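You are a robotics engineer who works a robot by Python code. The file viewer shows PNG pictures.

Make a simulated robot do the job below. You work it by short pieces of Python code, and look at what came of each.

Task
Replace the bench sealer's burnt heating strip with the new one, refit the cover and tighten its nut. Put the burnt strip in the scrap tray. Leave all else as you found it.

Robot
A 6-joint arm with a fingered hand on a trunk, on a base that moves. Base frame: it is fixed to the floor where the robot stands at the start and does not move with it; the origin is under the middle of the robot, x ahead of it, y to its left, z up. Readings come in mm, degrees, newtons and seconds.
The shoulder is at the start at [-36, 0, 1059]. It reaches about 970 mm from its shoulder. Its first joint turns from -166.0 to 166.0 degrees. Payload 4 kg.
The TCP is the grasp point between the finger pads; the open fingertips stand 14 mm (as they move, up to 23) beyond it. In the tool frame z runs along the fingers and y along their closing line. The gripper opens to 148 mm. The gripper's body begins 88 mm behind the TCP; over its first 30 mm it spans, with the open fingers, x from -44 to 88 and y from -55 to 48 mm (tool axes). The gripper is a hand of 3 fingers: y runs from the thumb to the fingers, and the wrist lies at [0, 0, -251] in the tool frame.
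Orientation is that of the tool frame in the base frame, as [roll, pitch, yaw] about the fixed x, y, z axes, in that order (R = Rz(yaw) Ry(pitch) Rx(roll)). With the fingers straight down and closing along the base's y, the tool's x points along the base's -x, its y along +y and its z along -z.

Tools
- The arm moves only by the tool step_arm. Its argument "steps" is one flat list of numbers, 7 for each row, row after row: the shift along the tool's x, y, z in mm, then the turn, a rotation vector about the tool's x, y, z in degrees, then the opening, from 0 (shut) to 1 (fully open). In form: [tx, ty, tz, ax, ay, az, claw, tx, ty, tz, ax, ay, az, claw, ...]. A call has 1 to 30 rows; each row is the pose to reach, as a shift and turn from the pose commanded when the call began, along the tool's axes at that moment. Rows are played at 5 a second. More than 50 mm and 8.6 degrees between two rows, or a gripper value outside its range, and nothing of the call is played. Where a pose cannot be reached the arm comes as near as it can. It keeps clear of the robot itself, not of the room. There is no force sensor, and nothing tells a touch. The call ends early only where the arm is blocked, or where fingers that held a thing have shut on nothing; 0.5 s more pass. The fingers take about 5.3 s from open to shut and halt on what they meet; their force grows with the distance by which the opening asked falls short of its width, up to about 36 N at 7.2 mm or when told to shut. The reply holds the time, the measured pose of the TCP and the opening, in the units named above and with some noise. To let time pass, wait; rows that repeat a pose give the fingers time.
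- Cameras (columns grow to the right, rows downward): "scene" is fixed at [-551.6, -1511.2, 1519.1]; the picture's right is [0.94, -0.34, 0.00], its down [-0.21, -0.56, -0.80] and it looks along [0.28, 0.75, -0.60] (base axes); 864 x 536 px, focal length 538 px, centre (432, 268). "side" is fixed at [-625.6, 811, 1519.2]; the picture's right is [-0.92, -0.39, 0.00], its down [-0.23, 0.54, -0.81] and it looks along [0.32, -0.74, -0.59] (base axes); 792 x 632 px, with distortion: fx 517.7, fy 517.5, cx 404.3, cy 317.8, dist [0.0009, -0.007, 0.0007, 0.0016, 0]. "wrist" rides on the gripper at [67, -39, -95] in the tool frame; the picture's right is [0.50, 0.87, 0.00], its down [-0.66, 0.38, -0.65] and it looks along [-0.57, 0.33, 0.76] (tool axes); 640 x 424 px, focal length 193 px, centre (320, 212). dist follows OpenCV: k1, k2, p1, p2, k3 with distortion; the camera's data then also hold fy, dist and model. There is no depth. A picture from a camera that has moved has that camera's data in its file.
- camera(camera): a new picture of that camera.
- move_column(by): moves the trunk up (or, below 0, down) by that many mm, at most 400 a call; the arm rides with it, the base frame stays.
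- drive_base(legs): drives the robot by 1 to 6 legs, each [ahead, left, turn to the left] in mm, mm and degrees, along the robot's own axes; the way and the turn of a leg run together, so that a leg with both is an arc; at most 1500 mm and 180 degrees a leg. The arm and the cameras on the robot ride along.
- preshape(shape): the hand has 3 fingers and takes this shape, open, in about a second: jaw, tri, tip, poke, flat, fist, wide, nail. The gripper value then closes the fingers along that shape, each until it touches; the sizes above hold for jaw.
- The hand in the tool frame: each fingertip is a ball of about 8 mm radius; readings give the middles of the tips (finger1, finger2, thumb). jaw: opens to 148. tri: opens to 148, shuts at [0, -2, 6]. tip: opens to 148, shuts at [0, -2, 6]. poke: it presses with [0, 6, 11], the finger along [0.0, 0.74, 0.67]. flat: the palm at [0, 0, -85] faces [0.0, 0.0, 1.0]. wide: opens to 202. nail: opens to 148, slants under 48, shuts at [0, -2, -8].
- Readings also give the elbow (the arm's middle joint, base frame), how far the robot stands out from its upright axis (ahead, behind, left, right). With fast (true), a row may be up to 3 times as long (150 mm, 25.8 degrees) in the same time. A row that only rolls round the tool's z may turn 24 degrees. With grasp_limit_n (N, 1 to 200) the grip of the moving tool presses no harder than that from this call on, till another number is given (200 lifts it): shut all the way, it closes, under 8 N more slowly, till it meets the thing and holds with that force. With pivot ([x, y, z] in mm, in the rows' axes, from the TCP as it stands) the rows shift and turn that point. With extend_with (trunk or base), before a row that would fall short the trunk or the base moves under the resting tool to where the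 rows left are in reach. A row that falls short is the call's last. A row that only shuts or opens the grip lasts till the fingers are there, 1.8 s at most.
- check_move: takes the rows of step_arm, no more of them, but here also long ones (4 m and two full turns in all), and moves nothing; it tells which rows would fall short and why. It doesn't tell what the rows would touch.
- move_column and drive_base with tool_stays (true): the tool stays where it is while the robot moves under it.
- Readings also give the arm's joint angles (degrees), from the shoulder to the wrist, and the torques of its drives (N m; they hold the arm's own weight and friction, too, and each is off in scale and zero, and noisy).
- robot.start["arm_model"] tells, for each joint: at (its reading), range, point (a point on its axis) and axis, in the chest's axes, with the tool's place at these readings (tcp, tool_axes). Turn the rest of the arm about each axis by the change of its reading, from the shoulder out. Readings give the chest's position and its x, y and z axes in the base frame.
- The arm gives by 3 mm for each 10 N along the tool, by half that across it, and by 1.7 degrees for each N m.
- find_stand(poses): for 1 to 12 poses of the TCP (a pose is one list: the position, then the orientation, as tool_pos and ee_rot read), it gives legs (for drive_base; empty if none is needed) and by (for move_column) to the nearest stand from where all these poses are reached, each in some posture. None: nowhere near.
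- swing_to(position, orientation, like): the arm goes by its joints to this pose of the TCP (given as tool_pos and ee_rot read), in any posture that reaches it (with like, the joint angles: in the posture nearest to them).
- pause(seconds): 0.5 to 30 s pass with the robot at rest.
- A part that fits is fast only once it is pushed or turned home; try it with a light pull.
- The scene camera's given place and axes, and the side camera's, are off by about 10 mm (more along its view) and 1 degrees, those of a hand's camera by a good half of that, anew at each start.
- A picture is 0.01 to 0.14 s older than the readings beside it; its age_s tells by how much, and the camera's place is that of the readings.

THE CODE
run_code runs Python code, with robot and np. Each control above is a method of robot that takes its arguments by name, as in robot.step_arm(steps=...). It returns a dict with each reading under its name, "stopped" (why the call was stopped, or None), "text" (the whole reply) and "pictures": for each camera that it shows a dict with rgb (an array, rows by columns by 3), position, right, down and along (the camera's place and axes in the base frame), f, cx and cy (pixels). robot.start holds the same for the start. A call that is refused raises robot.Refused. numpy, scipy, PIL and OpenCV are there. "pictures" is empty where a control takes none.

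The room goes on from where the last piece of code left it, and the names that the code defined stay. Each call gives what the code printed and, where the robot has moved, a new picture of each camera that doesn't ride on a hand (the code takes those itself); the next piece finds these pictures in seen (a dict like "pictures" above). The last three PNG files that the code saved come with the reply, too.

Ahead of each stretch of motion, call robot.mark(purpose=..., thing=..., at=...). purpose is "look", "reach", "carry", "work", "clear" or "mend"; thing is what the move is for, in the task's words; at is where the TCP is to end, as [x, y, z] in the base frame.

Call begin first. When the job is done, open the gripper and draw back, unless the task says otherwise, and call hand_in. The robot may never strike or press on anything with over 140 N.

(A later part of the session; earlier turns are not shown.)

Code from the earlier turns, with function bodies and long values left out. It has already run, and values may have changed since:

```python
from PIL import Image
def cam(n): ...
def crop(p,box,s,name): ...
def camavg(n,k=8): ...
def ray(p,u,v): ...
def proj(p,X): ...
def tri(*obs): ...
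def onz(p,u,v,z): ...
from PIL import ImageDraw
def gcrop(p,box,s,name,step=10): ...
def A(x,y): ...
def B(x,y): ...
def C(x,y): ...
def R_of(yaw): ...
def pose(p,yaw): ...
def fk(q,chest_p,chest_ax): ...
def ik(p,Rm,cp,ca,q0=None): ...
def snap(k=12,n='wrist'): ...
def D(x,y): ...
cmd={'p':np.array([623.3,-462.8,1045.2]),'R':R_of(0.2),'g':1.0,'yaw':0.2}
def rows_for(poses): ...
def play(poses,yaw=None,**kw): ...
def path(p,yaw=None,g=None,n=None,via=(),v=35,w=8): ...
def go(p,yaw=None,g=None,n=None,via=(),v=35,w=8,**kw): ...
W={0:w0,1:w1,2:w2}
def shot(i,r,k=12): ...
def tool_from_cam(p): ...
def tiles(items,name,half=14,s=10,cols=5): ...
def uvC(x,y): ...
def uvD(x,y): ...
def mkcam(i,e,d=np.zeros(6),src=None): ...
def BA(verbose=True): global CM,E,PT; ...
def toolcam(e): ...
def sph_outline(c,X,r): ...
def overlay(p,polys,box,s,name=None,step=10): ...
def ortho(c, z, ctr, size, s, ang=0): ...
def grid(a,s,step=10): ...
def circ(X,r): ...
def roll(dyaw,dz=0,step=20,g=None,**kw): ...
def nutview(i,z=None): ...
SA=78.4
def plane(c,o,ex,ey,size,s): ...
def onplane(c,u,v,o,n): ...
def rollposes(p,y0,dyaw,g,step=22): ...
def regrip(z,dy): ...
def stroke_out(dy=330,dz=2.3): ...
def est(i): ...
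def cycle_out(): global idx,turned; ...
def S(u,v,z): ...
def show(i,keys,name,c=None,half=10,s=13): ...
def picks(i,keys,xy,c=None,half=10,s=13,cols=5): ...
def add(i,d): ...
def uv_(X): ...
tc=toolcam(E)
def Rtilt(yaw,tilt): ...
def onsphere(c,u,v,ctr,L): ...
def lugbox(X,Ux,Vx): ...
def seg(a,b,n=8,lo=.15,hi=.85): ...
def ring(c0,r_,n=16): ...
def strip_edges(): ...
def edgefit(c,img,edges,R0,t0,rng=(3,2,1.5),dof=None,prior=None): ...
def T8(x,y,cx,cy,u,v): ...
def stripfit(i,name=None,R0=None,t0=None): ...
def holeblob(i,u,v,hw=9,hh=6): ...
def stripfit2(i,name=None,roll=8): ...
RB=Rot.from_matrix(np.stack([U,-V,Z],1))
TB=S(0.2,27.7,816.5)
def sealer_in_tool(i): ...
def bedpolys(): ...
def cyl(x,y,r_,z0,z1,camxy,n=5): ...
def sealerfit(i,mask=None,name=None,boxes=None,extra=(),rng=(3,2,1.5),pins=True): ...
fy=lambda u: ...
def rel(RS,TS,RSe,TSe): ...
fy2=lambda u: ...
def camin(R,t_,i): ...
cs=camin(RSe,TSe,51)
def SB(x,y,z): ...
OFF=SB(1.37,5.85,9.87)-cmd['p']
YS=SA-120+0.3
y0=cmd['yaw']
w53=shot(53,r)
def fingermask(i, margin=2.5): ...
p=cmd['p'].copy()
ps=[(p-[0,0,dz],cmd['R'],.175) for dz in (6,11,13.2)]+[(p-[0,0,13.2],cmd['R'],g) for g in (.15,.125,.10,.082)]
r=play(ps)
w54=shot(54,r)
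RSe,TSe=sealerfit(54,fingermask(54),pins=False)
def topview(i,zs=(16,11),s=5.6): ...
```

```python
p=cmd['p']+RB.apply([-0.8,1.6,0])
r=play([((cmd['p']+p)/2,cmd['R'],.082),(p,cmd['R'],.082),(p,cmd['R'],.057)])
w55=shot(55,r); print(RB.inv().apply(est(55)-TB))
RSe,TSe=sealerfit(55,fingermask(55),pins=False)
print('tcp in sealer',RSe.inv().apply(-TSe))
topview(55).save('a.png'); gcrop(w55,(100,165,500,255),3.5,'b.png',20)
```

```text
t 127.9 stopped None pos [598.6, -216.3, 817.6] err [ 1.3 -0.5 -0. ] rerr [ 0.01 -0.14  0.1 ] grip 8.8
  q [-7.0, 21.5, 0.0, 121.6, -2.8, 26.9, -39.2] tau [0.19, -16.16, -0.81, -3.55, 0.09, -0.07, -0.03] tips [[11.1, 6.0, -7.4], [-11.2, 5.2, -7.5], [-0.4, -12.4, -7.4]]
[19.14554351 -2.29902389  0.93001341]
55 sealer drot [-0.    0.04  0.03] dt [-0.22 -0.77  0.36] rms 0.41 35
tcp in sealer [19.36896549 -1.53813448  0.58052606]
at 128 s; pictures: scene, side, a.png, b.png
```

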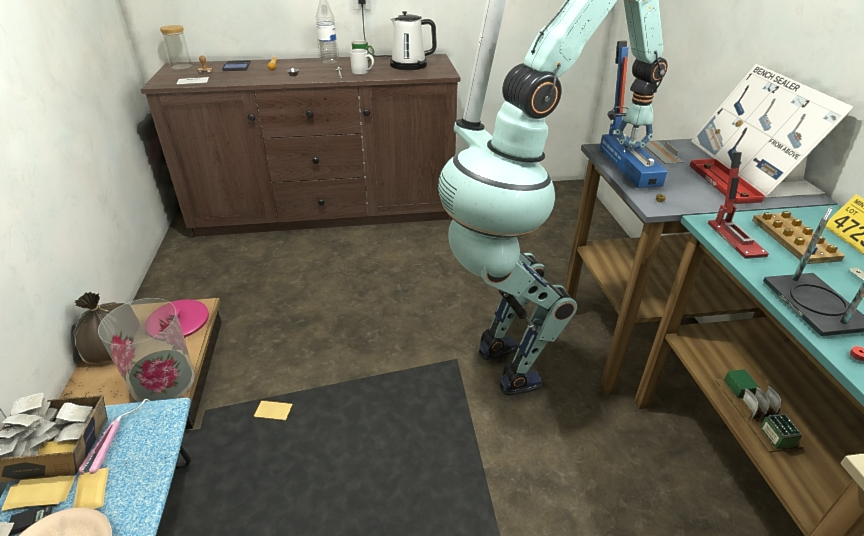

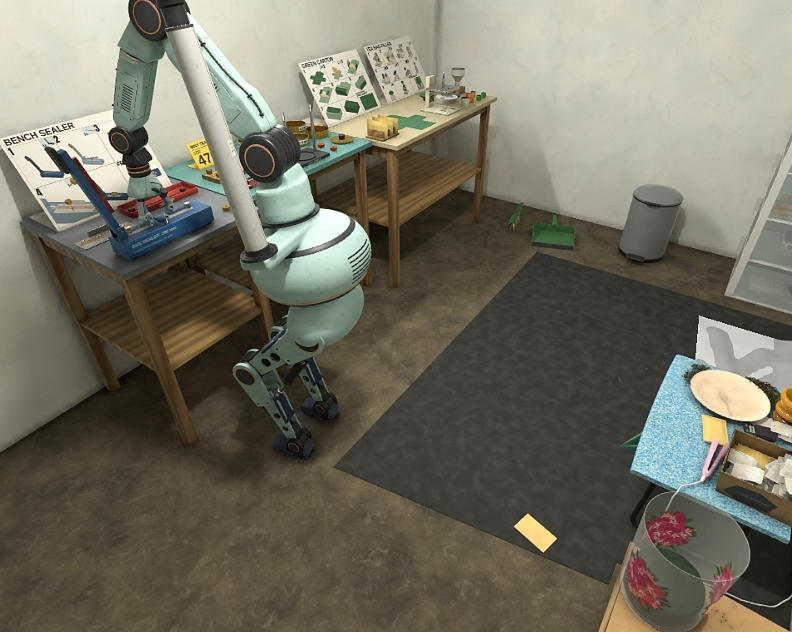

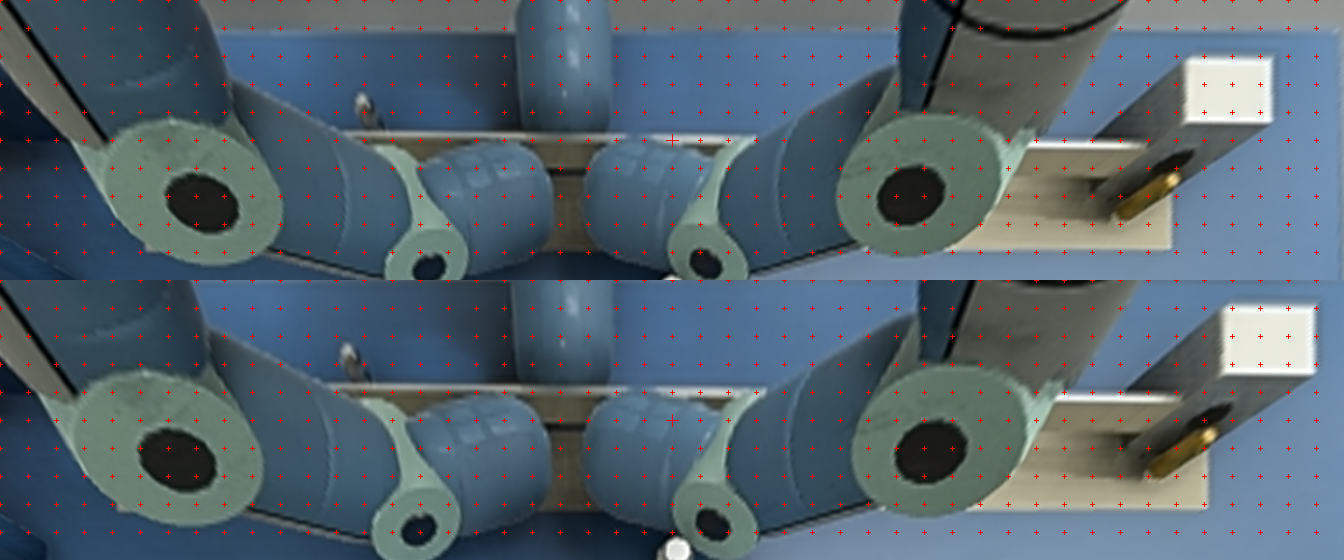

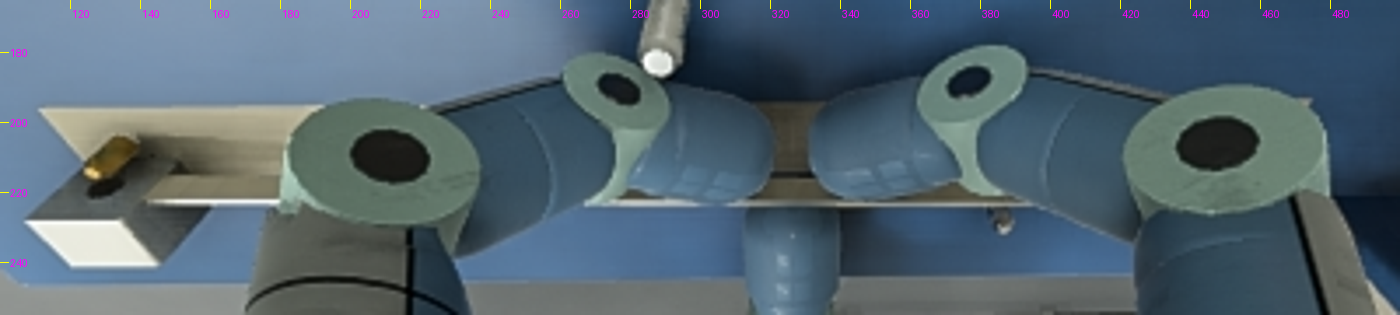

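```python
OFF=SB(19.37,-1.5,0.58)-cmd['p']; print(OFF)
robot.mark(purpose='mend',thing="new heating strip",at=SB(1,9,7.7).round(0).tolist())
way=[((18,-1.8,3),.09),((13,-1.5,7),.12),((7,-0.5,8.8),.12),((2,1,8.8),.12),((1,2.5,8.8),.12),((1,4,8.8),.12),((1,5.3,8.7),.12),((1,6.5,8.6),.12)]
r=play([(SB(*q)-OFF,cmd['R'],g) for q,g in way])
w56=shot(56,r); print(RB.inv().apply(est(56)-TB))
RSe,TSe=sealerfit(56,fingermask(56),pins=False)
print('tcp in sealer',RSe.inv().apply(-TSe))
gcrop(w56,(130,165,530,255),3.5,'b.png',20)
def lugtiles(i,name='c.png'): tiles([(f'{i}',W[i],*uv) for uv in ((172,215),(326,212),(478,215))],name,half=27,s=8,cols=3)
lugtiles(56)
def fixed(name='a.png'):
    sc=camavg('scene',12); sd=camavg('side',12)
    Image.fromarray(np.hstack([np.array(overlay(sc,[],(600,115,680,185),8)),np.array(overlay(sd,[],(115,185,210,255),8))])).save(name)
fixed()
```

```text
[ 0.06858551 -0.25955518 -0.55009281]
t 129.7 stopped None pos [586.7, -233.0, 826.5] err [ 1.  -0.8  0.8] rerr [ 0.08 -0.21  0.1 ] grip 16.4
  q [-4.9, 19.1, 0.0, 124.2, -1.9, 26.6, -42.1] tau [0.79, -15.77, -0.83, -3.51, 0.14, -0.07, -0.05] tips [[15.1, 8.0, -7.1], [-14.2, 8.0, -7.4], [-0.9, -17.5, -7.2]]
[1.12268558 5.76217739 9.69483047]
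56 sealer drot [-0.01 -0.01 -0.05] dt [ 0.44 -1.49  0.37] rms 0.48 23
tcp in sealer [0.67990549 7.25133728 9.32420511]
at 130 s; pictures: scene, side, b.png, c.png, a.png
```

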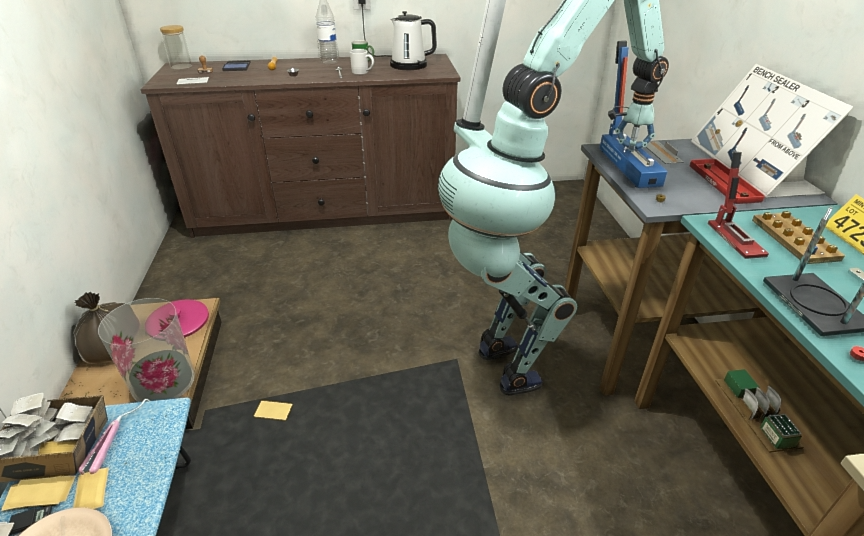

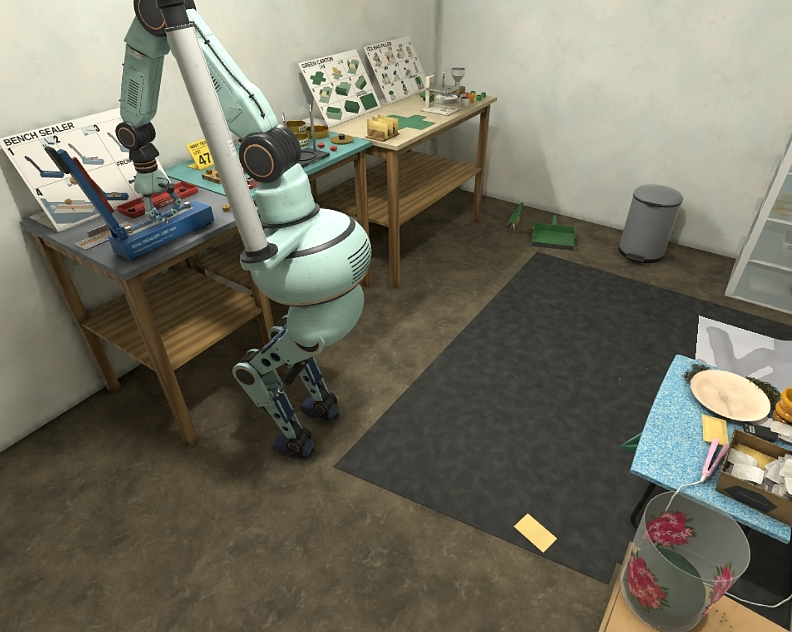

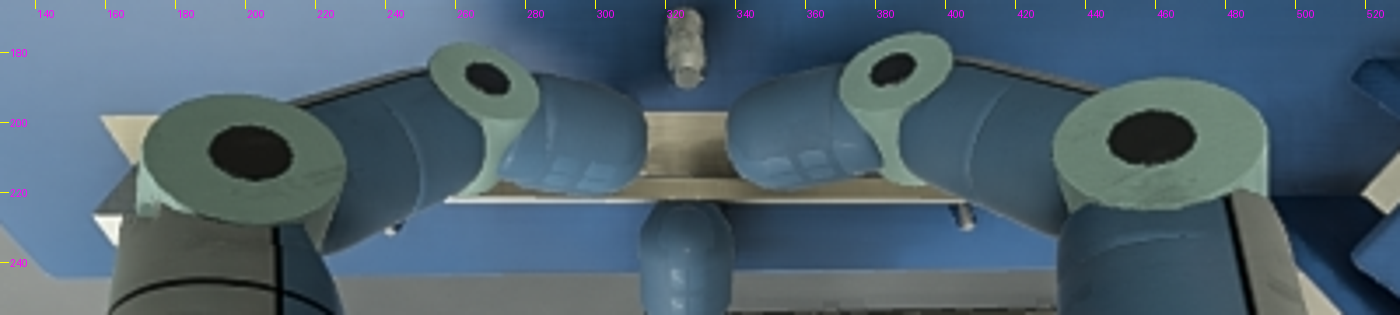

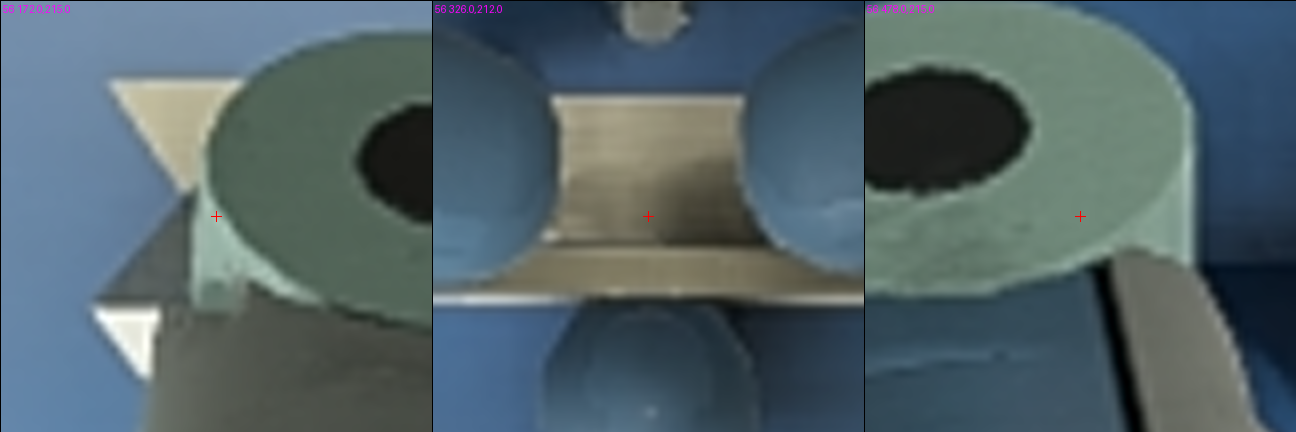

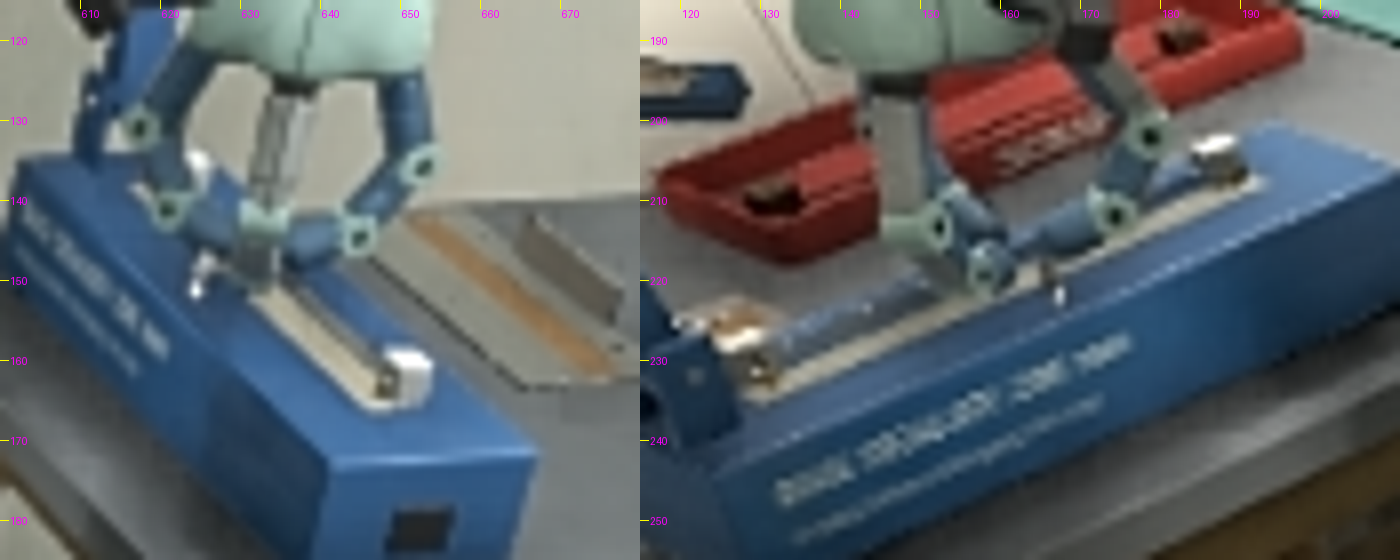

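```python
def state(i):
    cs=camin(RSe,TSe,i); g=W[i]['img'].mean(-1)
    for u in (265,280,300,326,350,370,395):
        col=g[205:235,u-1:u+2].mean(1); j=col.argmax(); w_=np.clip(col[j-2:j+3]-col[j-2:j+3].min(),0,None); v=205+j+.5+(w_@np.arange(-2,3))/w_.sum()
        print(u,round(v,1),onz(cs,u+.5,v,11))
    print('tips',[RSe.inv().apply(np.array(t_)-TSe).round(1) for t_ in W[i]['r']['fingertips']])
    return cs
cs=state(56)
print('lug corner',onz(cs,172+(91-216)/8,215+(306-216)/8,16))
topview(56).save('a.png')
```

```text
265 221.9 [-39.4  -3.5  11. ]
280 222.3 [-29.6  -4.   11. ]
300 222.4 [-16.2  -4.2  11. ]
Traceback (most recent call last):
  File "code77", line 9, in <module>
    cs=state(56)
  File "code77", line 5, in state
    col=g[205:235,u-1:u+2].mean(1); j=col.argmax(); w_=np.clip(col[j-2:j+3]-col[j-2:j+3].min(),0,None); v=205+j+.5+(w_@np.arange(-2,3))/w_.sum()
                                                                            ~~~~~~~~~~~~~~~~^^
ValueError: zero-size array to reduction operation minimum which has no identity
at 130 s; pictures: none, as the robot has not moved
```

```python
way=[((1,7.5,8.2),.12),((1,8.5,7.8),.12),((1,9.5,7.3),.12),((1,10.5,6.7),.12),((1,11.3,6.0),.12)]
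r=play([(SB(*q)-OFF,cmd['R'],g) for q,g in way])
w57=shot(57,r); print(RB.inv().apply(est(57)-TB))
RSe,TSe=sealerfit(57,fingermask(57),pins=False)
print('tcp in sealer',RSe.inv().apply(-TSe))
gcrop(w57,(130,165,530,255),3.5,'b.png',20); lugtiles(57); fixed()
```

```text
t 131.1 stopped None pos [580.9, -231.0, 823.3] err [-0.1  0.2  0.2] rerr [ 0.01 -0.14  0.1 ] grip 16.5
  q [-5.2, 19.0, 0.0, 125.2, -2.1, 25.7, -41.5] tau [0.36, -15.9, -0.66, -3.38, 0.11, 0.04, -0.06] tips [[15.1, 8.0, -7.1], [-14.2, 8.0, -7.4], [-0.9, -17.5, -7.2]]
[ 1.45511435 11.52784698  6.5840301 ]
57 sealer drot [-0.01 -0.   -0.07] dt [ 0.01 -0.8   0.08] rms 0.45 28
tcp in sealer [ 1.42772283 12.33116699  6.50896733]
at 131 s; pictures: scene, side, b.png, c.png, a.png
```

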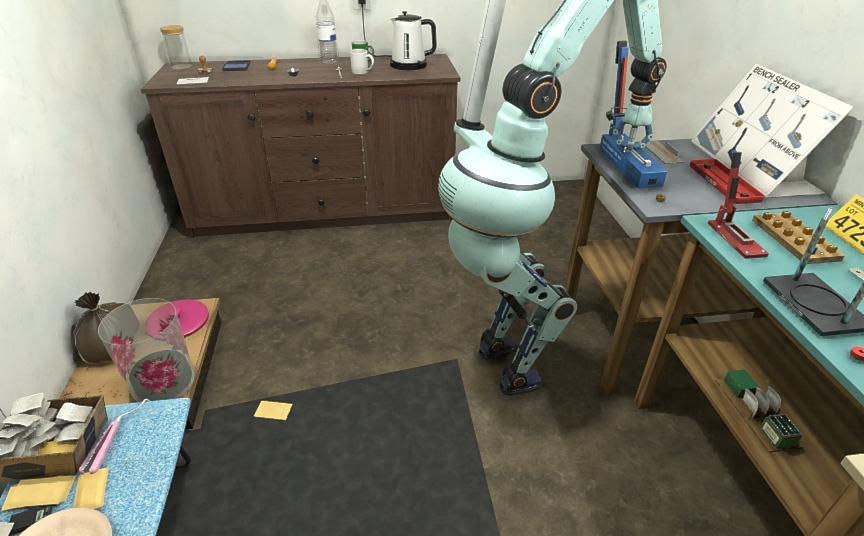

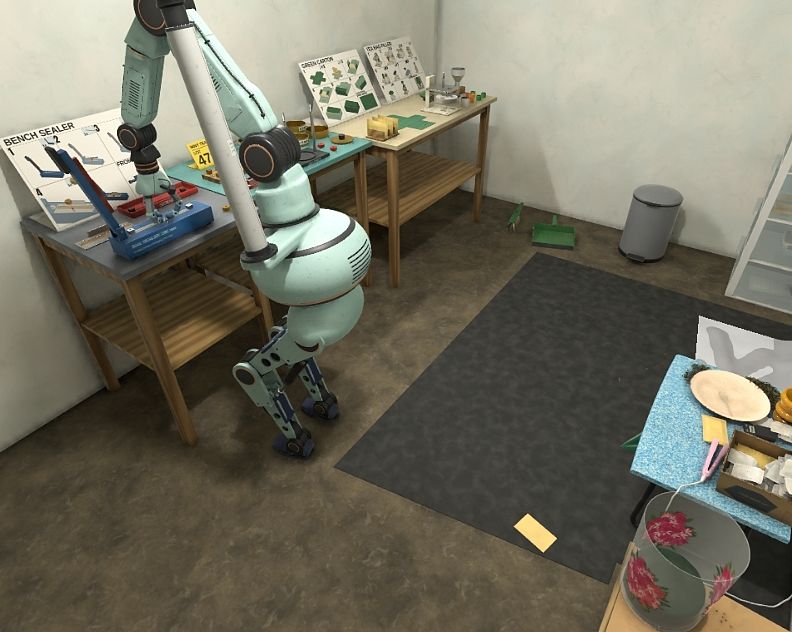

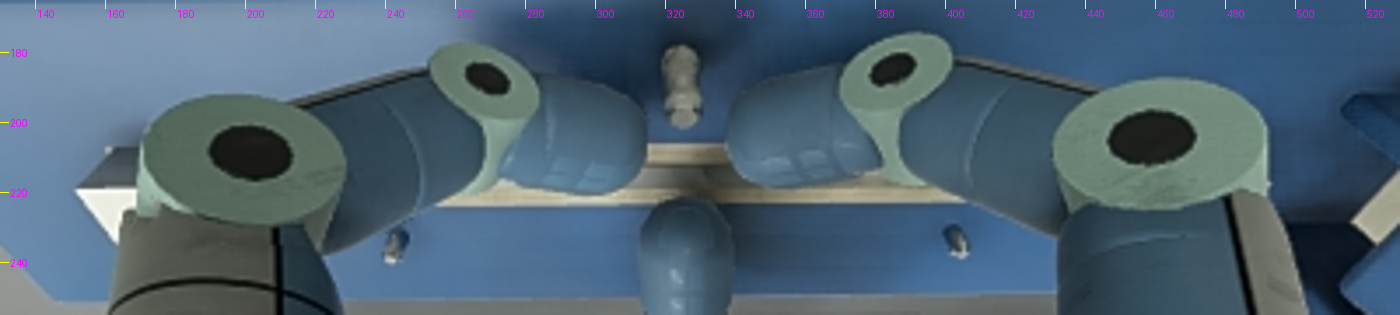

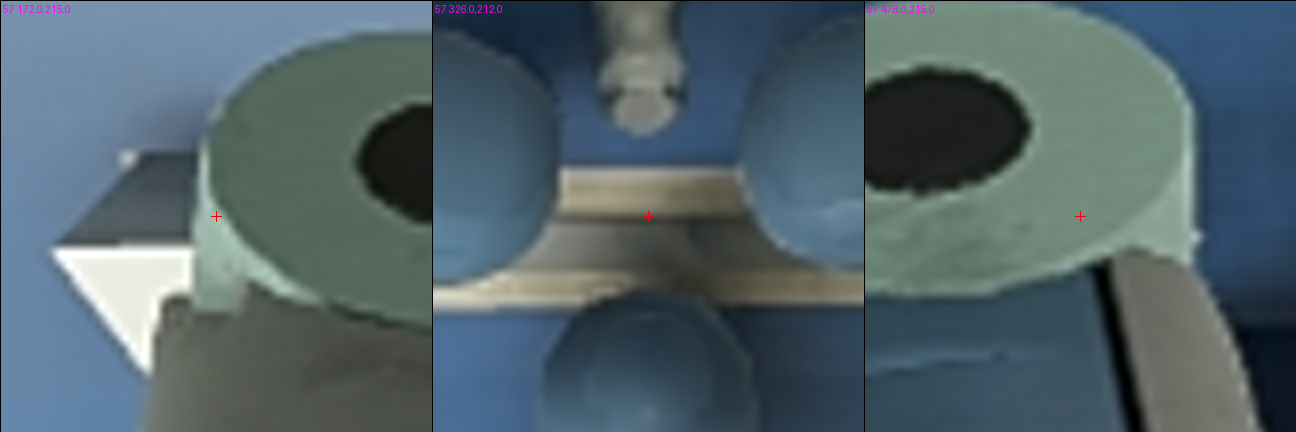

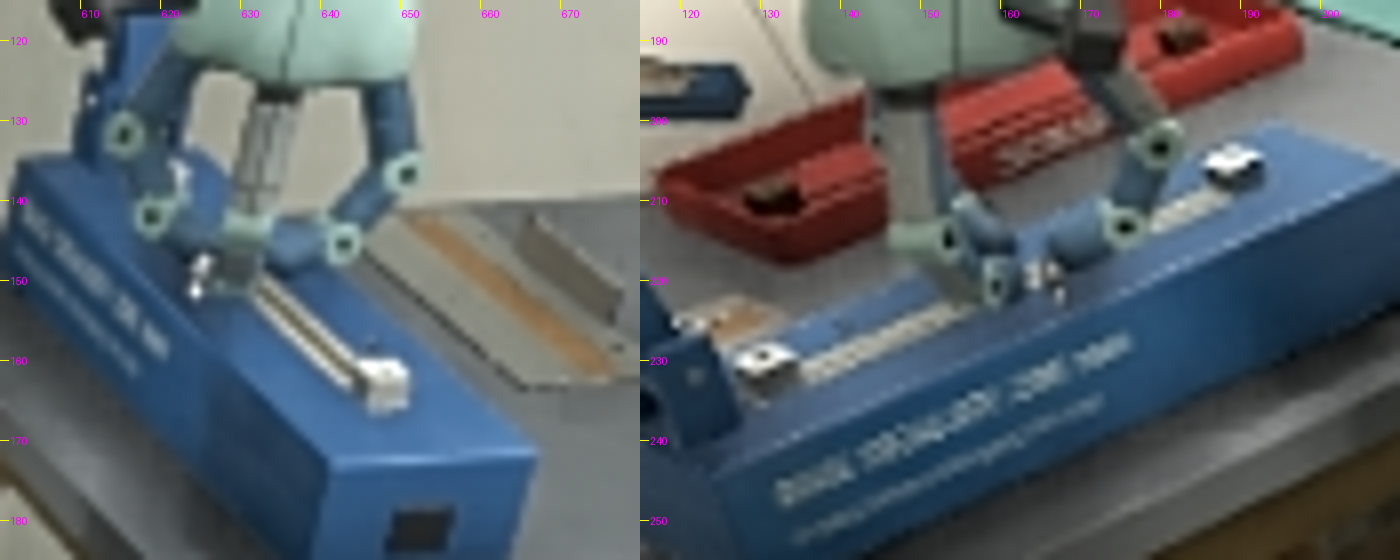

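```python
crop(W[57],(0,0,640,424),2,'a.png'); fixed('b.png'); show(57,['endR','endL','cpinR','cpinL'],'c.png',half=14,s=10)
```

```text
57 {'endR': (169.9, 226.6), 'endL': (476.0, 223.6), 'cpinR': (241.4, 236.6), 'cpinL': (405.0, 235.0)}
at 131 s; pictures: a.png, b.png, c.png
```

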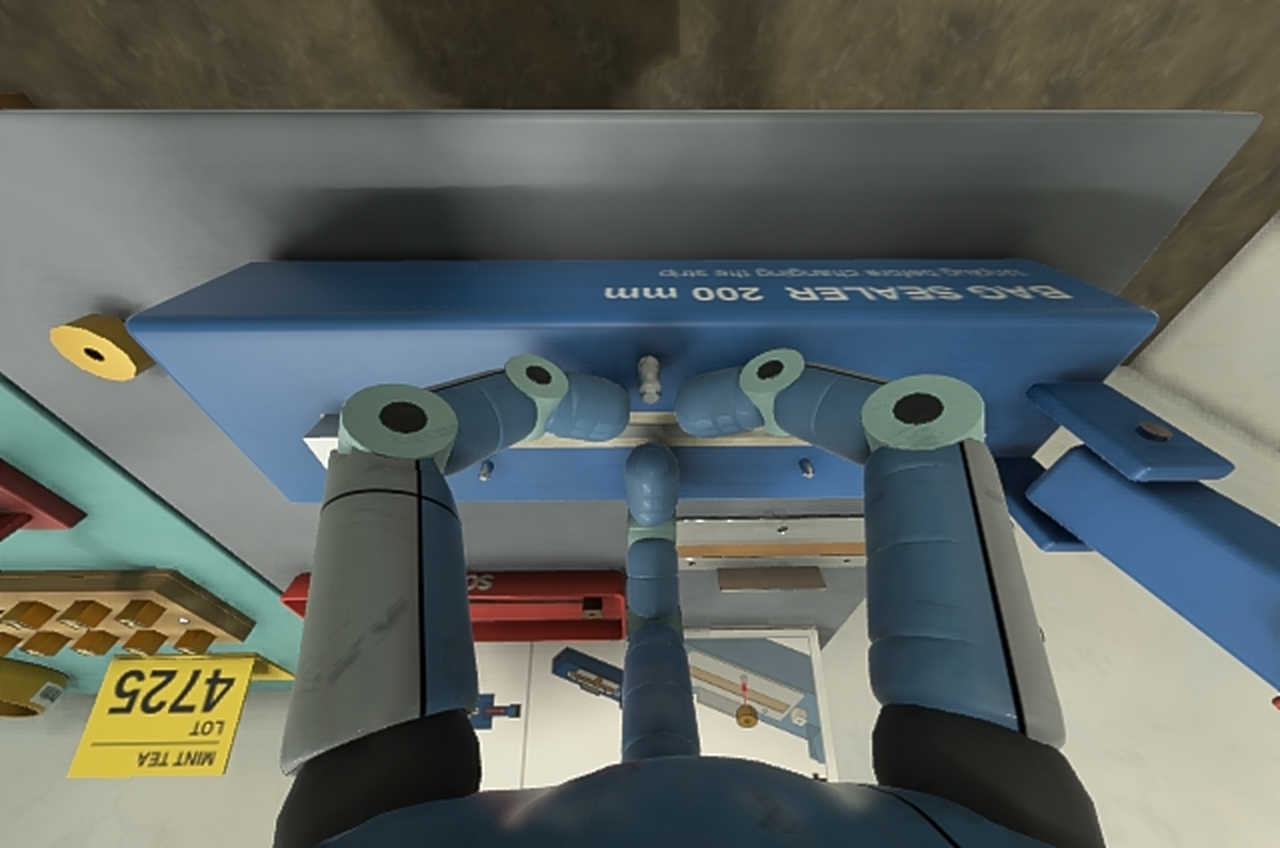

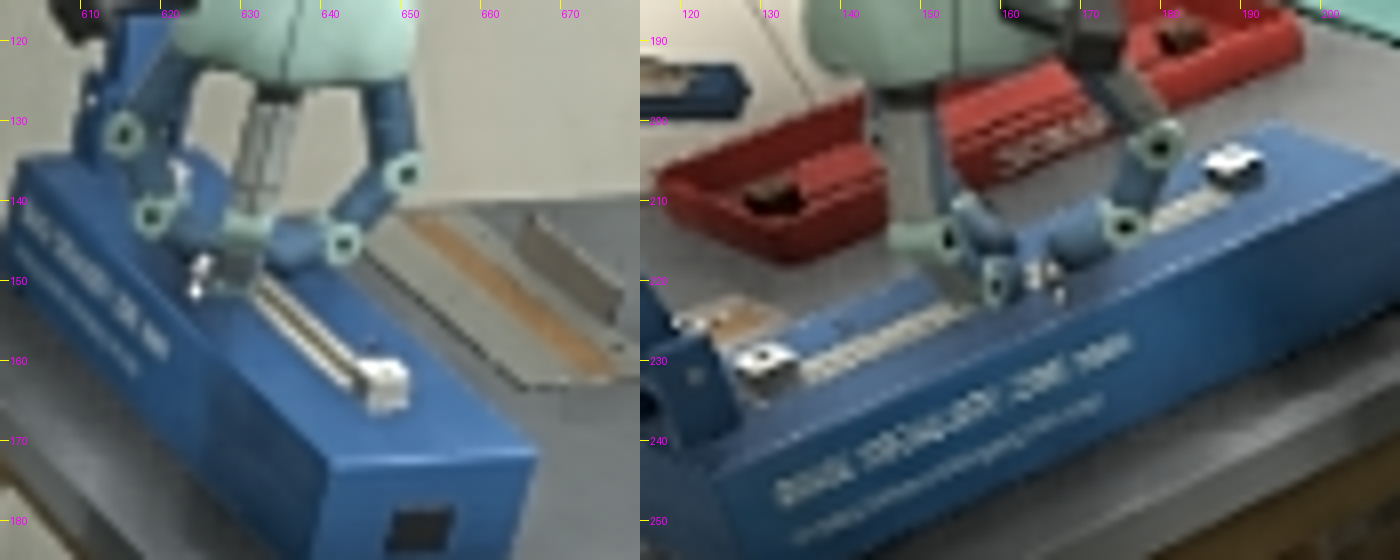

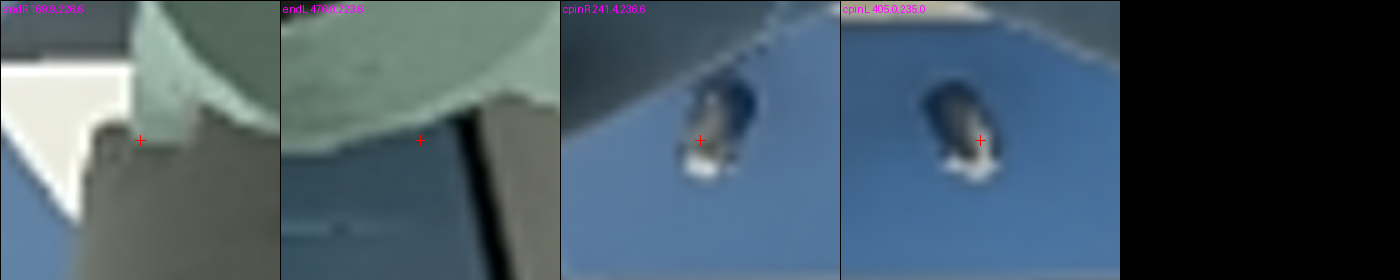

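```python
sd=camavg('side',12); sc=camavg('scene',12)
s0=robot.start['pictures']
def cr(p,box,s): 
    im=Image.fromarray(np.asarray(p['rgb']).astype(np.uint8)).crop(box); return np.array(im.resize((im.width*s,im.height*s),Image.BICUBIC))
rows=[]
for a,b in [(s0['side'],s0['scene']),(sd,sc)]:
    t=[cr(a,(120,221,140,241),20),cr(a,(179,196,199,216),20),cr(b,(638,152,658,172),20)]
    for x in t:
        x[::40,:]=(255,0,0); x[:,::40]=(255,0,0)
    rows.append(np.hstack(t))
Image.fromarray(np.vstack(rows)).save('a.png')
def camat(p,yaw):
    R=R_of(yaw); c=toolcam(E)
    return dict(position=np.array(p)+R.apply(c['position']),right=R.apply(c['right']),down=R.apply(c['down']),along=R.apply(c['along']),f=c['f'],cx=320.,cy=212.)
for p,y in [((581,-231,880),-41.3),((590,-229,880),-25),((600,-226,885),-10),((620,-220,885),0)]:
    c=camat(p,y); print(p,y,[proj(c,PT[k]).round(0).tolist() for k in ('endR','endL')])
```

```text
(581, -231, 880) -41.3 [[208.0, 181.0], [435.0, 179.0]]
(590, -229, 880) -25 [[188.0, 137.0], [419.0, 196.0]]
(600, -226, 885) -10 [[183.0, 77.0], [403.0, 203.0]]
(620, -220, 885) 0 [[185.0, -4.0], [401.0, 197.0]]
at 131 s; pictures: a.png
```

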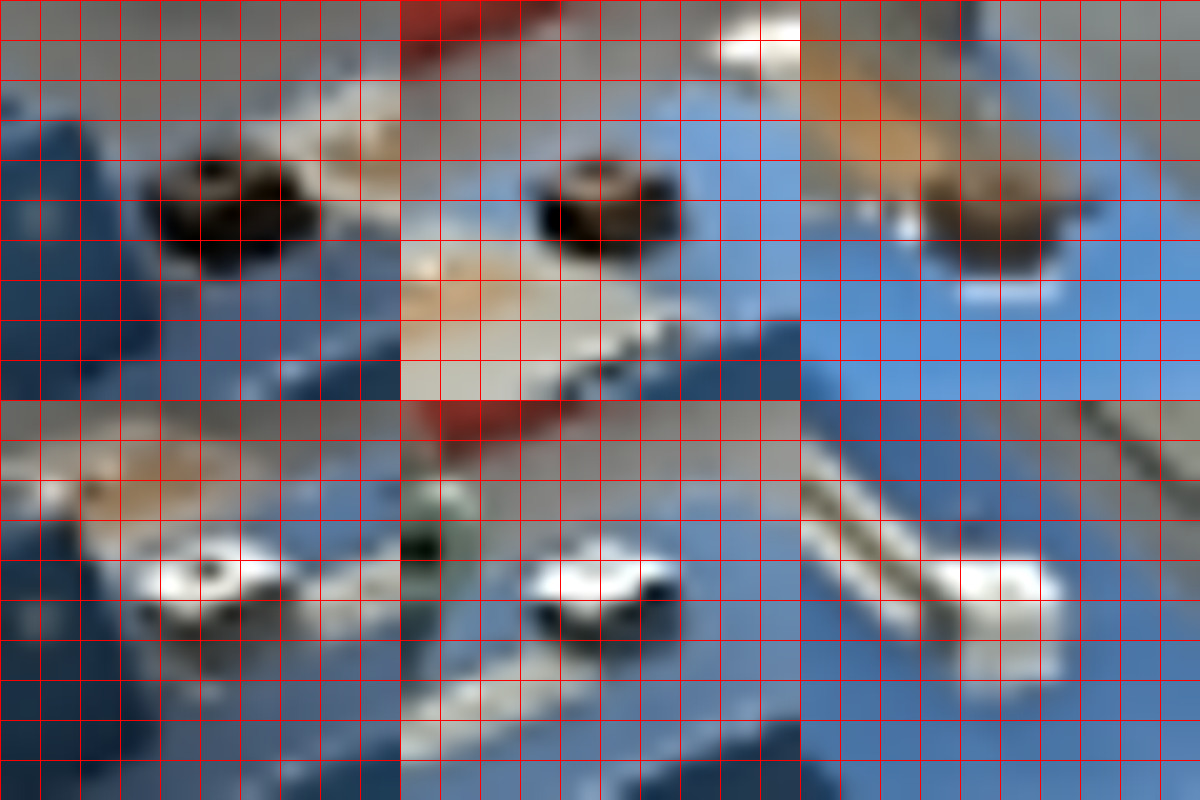

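```python
RSe,TSe=sealerfit(57,fingermask(57),pins=False)[:2]
cs=camin(RSe,TSe,57)
def wire(c,segs,box,s):
    im=Image.fromarray(c['rgb']).crop(box); im=im.resize((im.width*s,im.height*s),Image.BICUBIC); d=ImageDraw.Draw(im)
    for a,b in segs:
        pa=(proj(c,a)-box[:2])*s; pb=(proj(c,b)-box[:2])*s; d.line([*pa,*pb],fill=(255,0,0))
    return im
def boxsegs(x0,x1,y0,y1,z0,z1):
    P=[(x,y,z) for x in(x0,x1) for y in(y0,y1) for z in(z0,z1)]
    return [(a,b) for i,a in enumerate(P) for b in P[i+1:] if sum(p!=q for p,q in zip(a,b))==1]
wire(cs,boxsegs(-108,-92,-8,8,0,11.9),(140,195,200,250),14).save('a.png')
```

```text
57 sealer drot [-0.01 -0.   -0.07] dt [ 0.01 -0.8   0.08] rms 0.45 28
at 131 s; pictures: a.png
```

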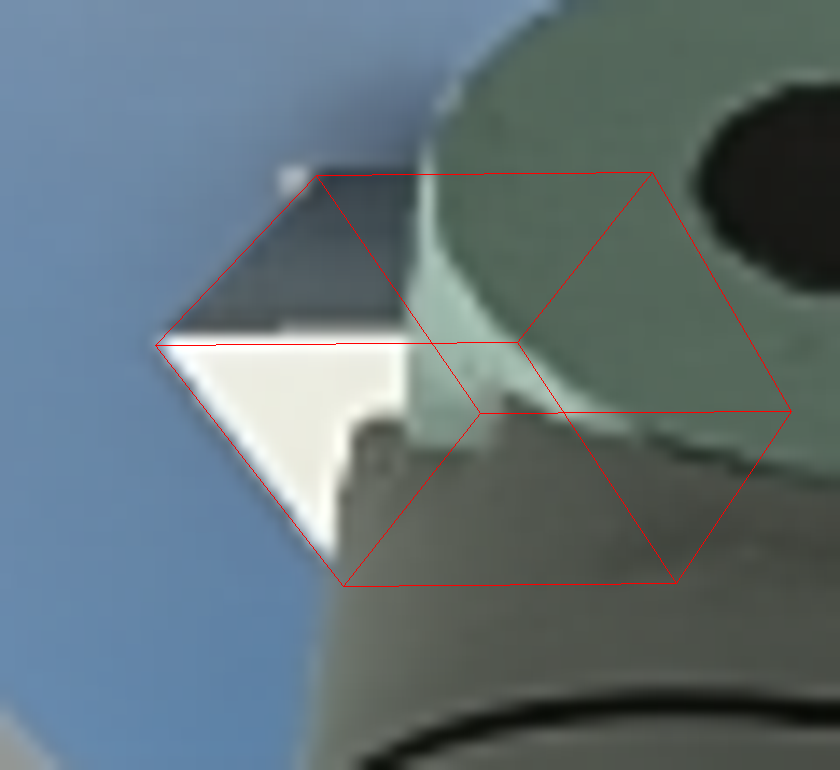

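```python
p=np.array([581,-231.2,880.])
robot.mark(purpose='clear',thing='new heating strip',at=p.tolist())
r=go(p,n=3,grasp_limit_n=200)
r=robot.preshape(shape='jaw'); cmd['g']=1.0; print(r['text'])
shot(58,r); crop(W[58],(0,0,640,424),2,'a.png'); show(58,['endR','endL','cpinR','cpinL'],'c.png',half=14,s=10)
```

```text
t 132.2 stopped None pos [581.9, -232.7, 878.5] err [ 0.9 -1.5 -1.5] rerr [ 0.08 -0.21  0.1 ] grip 16.5
  q [-5.2, 11.7, 0.0, 123.8, -1.6, 34.3, -42.2] tau [0.68, -13.97, -0.98, -4.76, 0.12, 0.02, -0.01] tips [[15.1, 8.0, -7.1], [-14.2, 8.0, -7.4], [-0.9, -17.5, -7.2]]
clock: 133.1
tool_pos: [581.9, -232.6, 878.2]
ee_rot: [179.9, 0.1, 138.8]
grip_width: 140.4
shape: jaw
fingertips: [[70.1, 39.1, 5.6], [-70.2, 40.0, 7.6], [-0.1, -80.5, 7.3]]
joint angles: [-5.2, 11.8, 0.0, 123.8, -1.6, 34.3, -42.2]
joint torques: [0.29, -14.36, -0.72, -4.42, 0.08, -0.04, -0.02]
elbow: [357.8, -256.9, 1391.2]
trunk travel left (down, up): [-211.0, 106.0]
robot x, y, heading: [218.7, -266.1, 0.3]
stands out: [453.0, 306.0, 362.0, 260.0]
chest position: [153.7, -268.6, 1064.9]
chest axes: [[0.9846, 0.0032, -0.1746], [-0.0032, 1.0, 0.0], [0.1746, 0.0006, 0.9846]]
58 {'endR': (205.3, 180.6), 'endL': (435.8, 179.1), 'cpinR': (257.5, 192.4), 'cpinL': (384.1, 191.5)}
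at 133 s; pictures: scene, side, a.png, c.png
```

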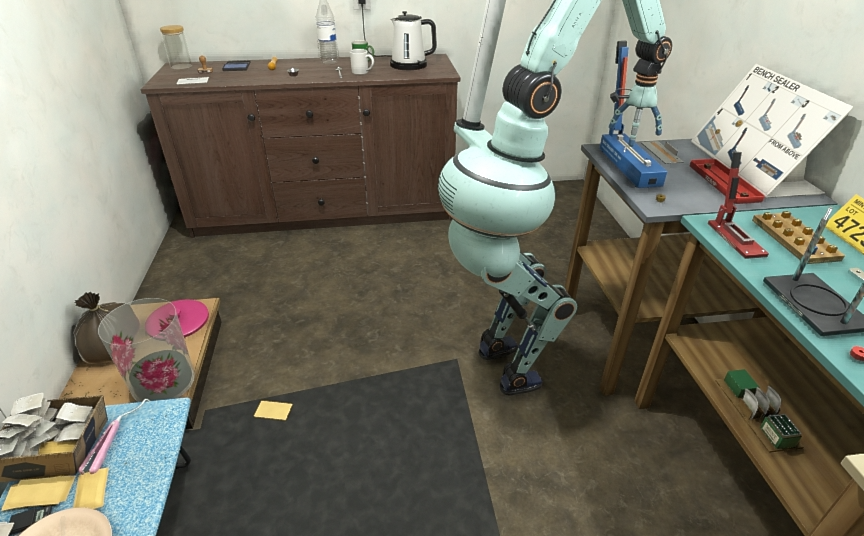

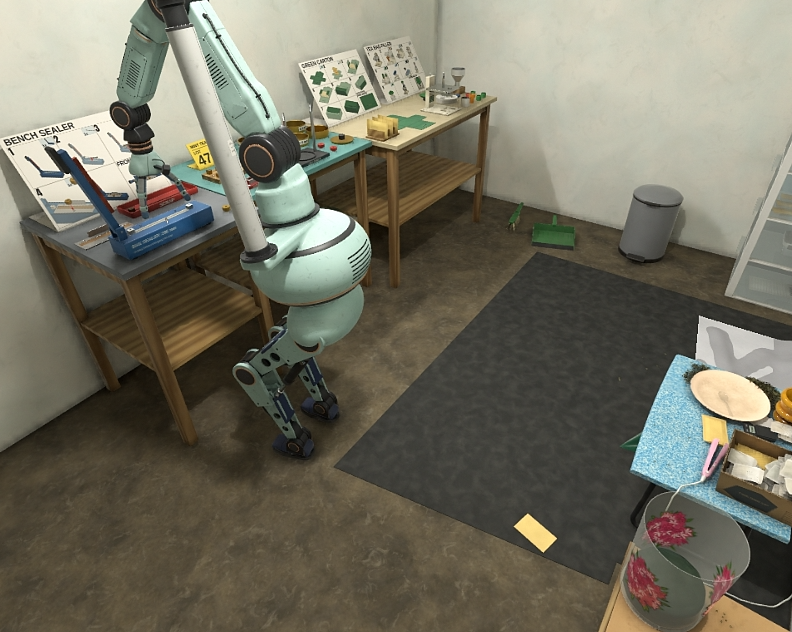

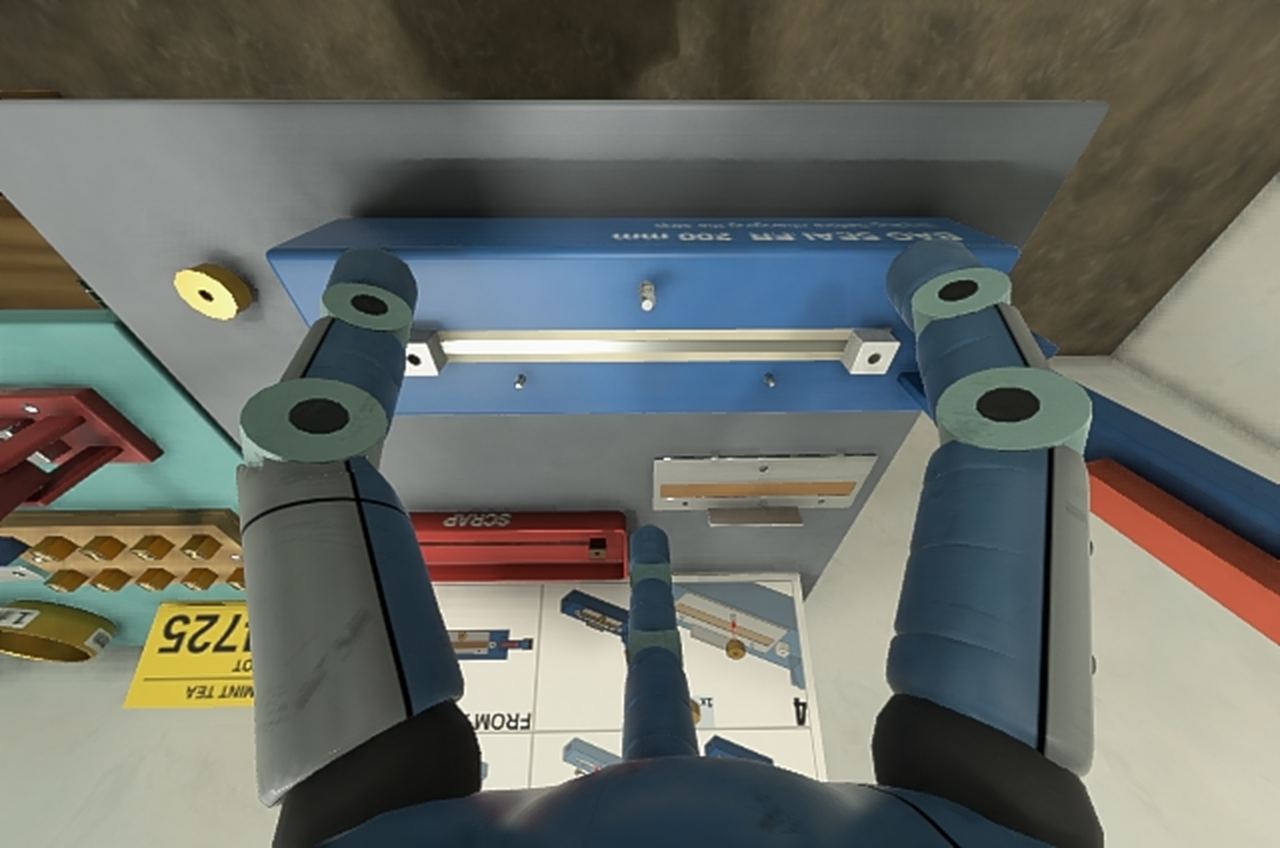

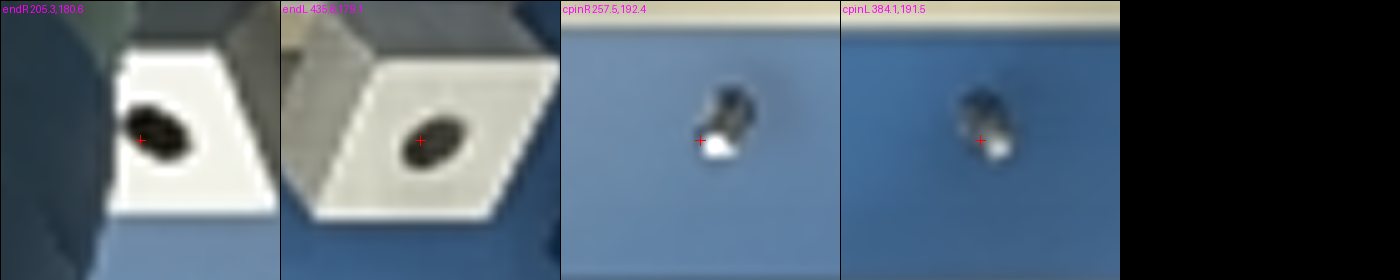

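```python
RSe,TSe=sealerfit(58,fingermask(58),pins=False)[:2]
cs=camin(RSe,TSe,58)
a=wire(cs,boxsegs(-108,-92,-8,8,0,11.9),(190,155,235,200),15); b=wire(cs,boxsegs(92,108,-8,8,0,11.9),(412,155,457,200),15)
Image.fromarray(np.hstack([np.array(a),np.array(b)])).save('a.png')
print(est(58), -RSe.inv().apply(TSe))
print(onz(cs,207.0,179.8,11.9),onz(cs,437.2,179.3,11.9), onz(cs,259.3,193.0,5.5), onz(cs,385.8,192.2,5.5))
```

```text
58 sealer drot [-0.04  0.08 -0.12] dt [0.69 0.14 0.22] rms 0.4 132
[ 582.04511834 -231.48401968  878.28390294] [ 0.39902802 10.19371447 61.56624024]
[-99.6   0.8  11.9] [99.4  0.1 11.9] [-60.2 -17.8   5.5] [ 60.2 -17.8   5.5]
at 133 s; pictures: a.png
```

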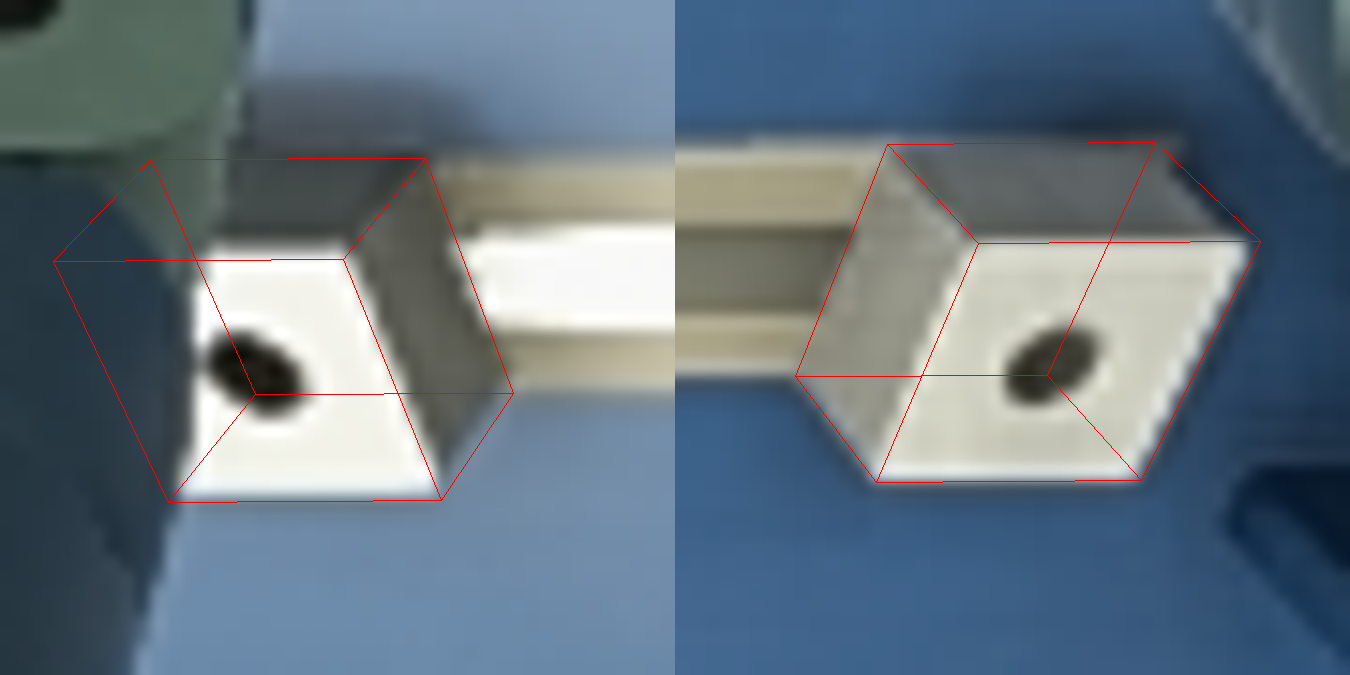

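```python
Image.fromarray(np.vstack([np.hstack([W[21]['rgb'],W[22]['rgb']]),np.hstack([W[23]['rgb'],W[24]['rgb']])])).save('a.png')
for i in (20,21,22,23,24): print(i,est(i).round(1),W[i]['cmd']['p'].round(1),W[i]['cmd']['yaw'],W[i]['cmd']['g'],W[i]['r']['grip_width'],W[i]['r']['fingertips'],W[i]['r']['ee_rot'],W[i]['r']['joint angles'],W[i]['r']['joint torques'])
ps=path([796.8,-177.8,802],78.4,0.2,via=[(700,-215,885),(797,-178,860)],w=7.5)
print(len(ps)); print(robot.check_move(steps=rows_for(ps))['text'])
for p,R,g in ps: print(p.round(0),np.round(uv_(p),0),round(g,2),np.round(uv_(p+R.apply([67,-39,-95])),0))
```

```text
20 [ 613.4 -238.   860.5] [ 612.6 -238.1  860.8] 78.4 0.2 30.1 [[20.0, 11.7, 5.5], [-19.6, 11.0, 6.0], [0.3, -23.0, 5.8]] [-179.9, -0.1, -101.7] [-4.0, 17.2, 0.0, 118.4, -1.6, 34.3, -162.8] [0.97, -15.89, -0.79, -4.37, 0.1, -0.16, -0.04]
21 [ 611.2 -239.7  835.8] [ 612.1 -238.8  836. ] 78.4 0.0 6.1 [[5.0, 3.1, 4.5], [-4.4, 2.9, 4.0], [-0.8, -9.3, 3.7]] [-179.8, -0.1, -101.9] [-3.7, 20.0, 0.0, 119.4, -1.4, 30.5, -163.1] [0.42, -16.75, -0.75, -4.21, 0.1, -0.03, -0.04]
22 [ 612.6 -240.   862.4] [ 612.1 -238.8  863. ] 78.4 0.0 5.7 [[5.0, 3.1, 4.5], [-4.4, 2.9, 4.0], [-0.4, -8.6, 3.7]] [-179.7, -0.1, -101.9] [-3.7, 16.8, 0.0, 118.7, -1.3, 34.3, -163.3] [0.36, -16.64, -0.74, -5.07, 0.08, -0.02, -0.02]
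23 [ 797.1 -177.8  778.3] [ 797.  -176.   778.3] 78.4 0.0 5.8 [[5.0, 3.1, 4.5], [-4.4, 2.9, 4.0], [-0.4, -8.6, 3.7]] [-179.8, -0.1, -101.9] [-8.2, 47.5, 0.0, 73.9, -1.9, 48.6, -158.6] [0.59, -23.37, -0.79, -5.61, 0.05, 0.04, -0.08]
24 [ 796.3 -177.7  801.4] [ 797.  -176.   802.3] 78.4 0.2 30.6 [[20.2, 12.1, 6.0], [-19.7, 11.8, 6.2], [0.3, -23.5, 5.7]] [-179.7, -0.1, -101.9] [-8.3, 45.1, 0.0, 74.5, -2.0, 50.3, -158.5] [-0.09, -24.37, -0.81, -5.47, 0.07, -0.03, 0.03]
16
every row is in reach
fingertips at the last pose, as now bent (base frame): [[744.0, -239.0, 796.0], [771.0, -102.0, 796.0], [877.0, -195.0, 796.0]]
[ 598. -229.  881.] [  7.  32. 881.] 0.95 [ -4. -44. 976.]
[ 615. -227.  881.] [ 13.  48. 881.] 0.9 [ -8. -26. 976.]
[ 632. -224.  882.] [ 18.  64. 882.] 0.85 [-12.  -7. 977.]
[ 649. -222.  883.] [ 24.  81. 883.] 0.8 [-15.  14. 978.]
[ 665. -219.  883.] [ 30.  97. 883.] 0.75 [-17.  35. 978.]
[ 682. -216.  882.] [ 37. 112. 882.] 0.7 [-18.  58. 977.]
[ 699. -212.  881.] [ 44. 128. 881.] 0.65 [-18.  81. 976.]
[ 715. -208.  879.] [ 52. 143. 879.] 0.6 [-16. 105. 974.]
[ 731. -203.  876.] [ 60. 158. 876.] 0.55 [-12. 128. 971.]
[ 747. -197.  873.] [ 68. 172. 873.] 0.5 [ -7. 152. 968.]
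[ 762. -191.  868.] [ 77. 186. 868.] 0.45 [  0. 176. 963.]
[ 777. -186.  861.] [ 86. 199. 861.] 0.4 [  8. 199. 956.]
[ 790. -181.  851.] [ 93. 210. 851.] 0.35 [ 16. 221. 946.]
[ 797. -178.  836.] [ 97. 217. 836.] 0.3 [ 22. 237. 931.]
[ 797. -178.  819.] [ 97. 217. 819.] 0.25 [ 26. 247. 914.]
[ 797. -178.  802.] [ 97. 217. 802.] 0.2 [ 30. 256. 897.]
at 133 s; pictures: scene, side, a.png
```

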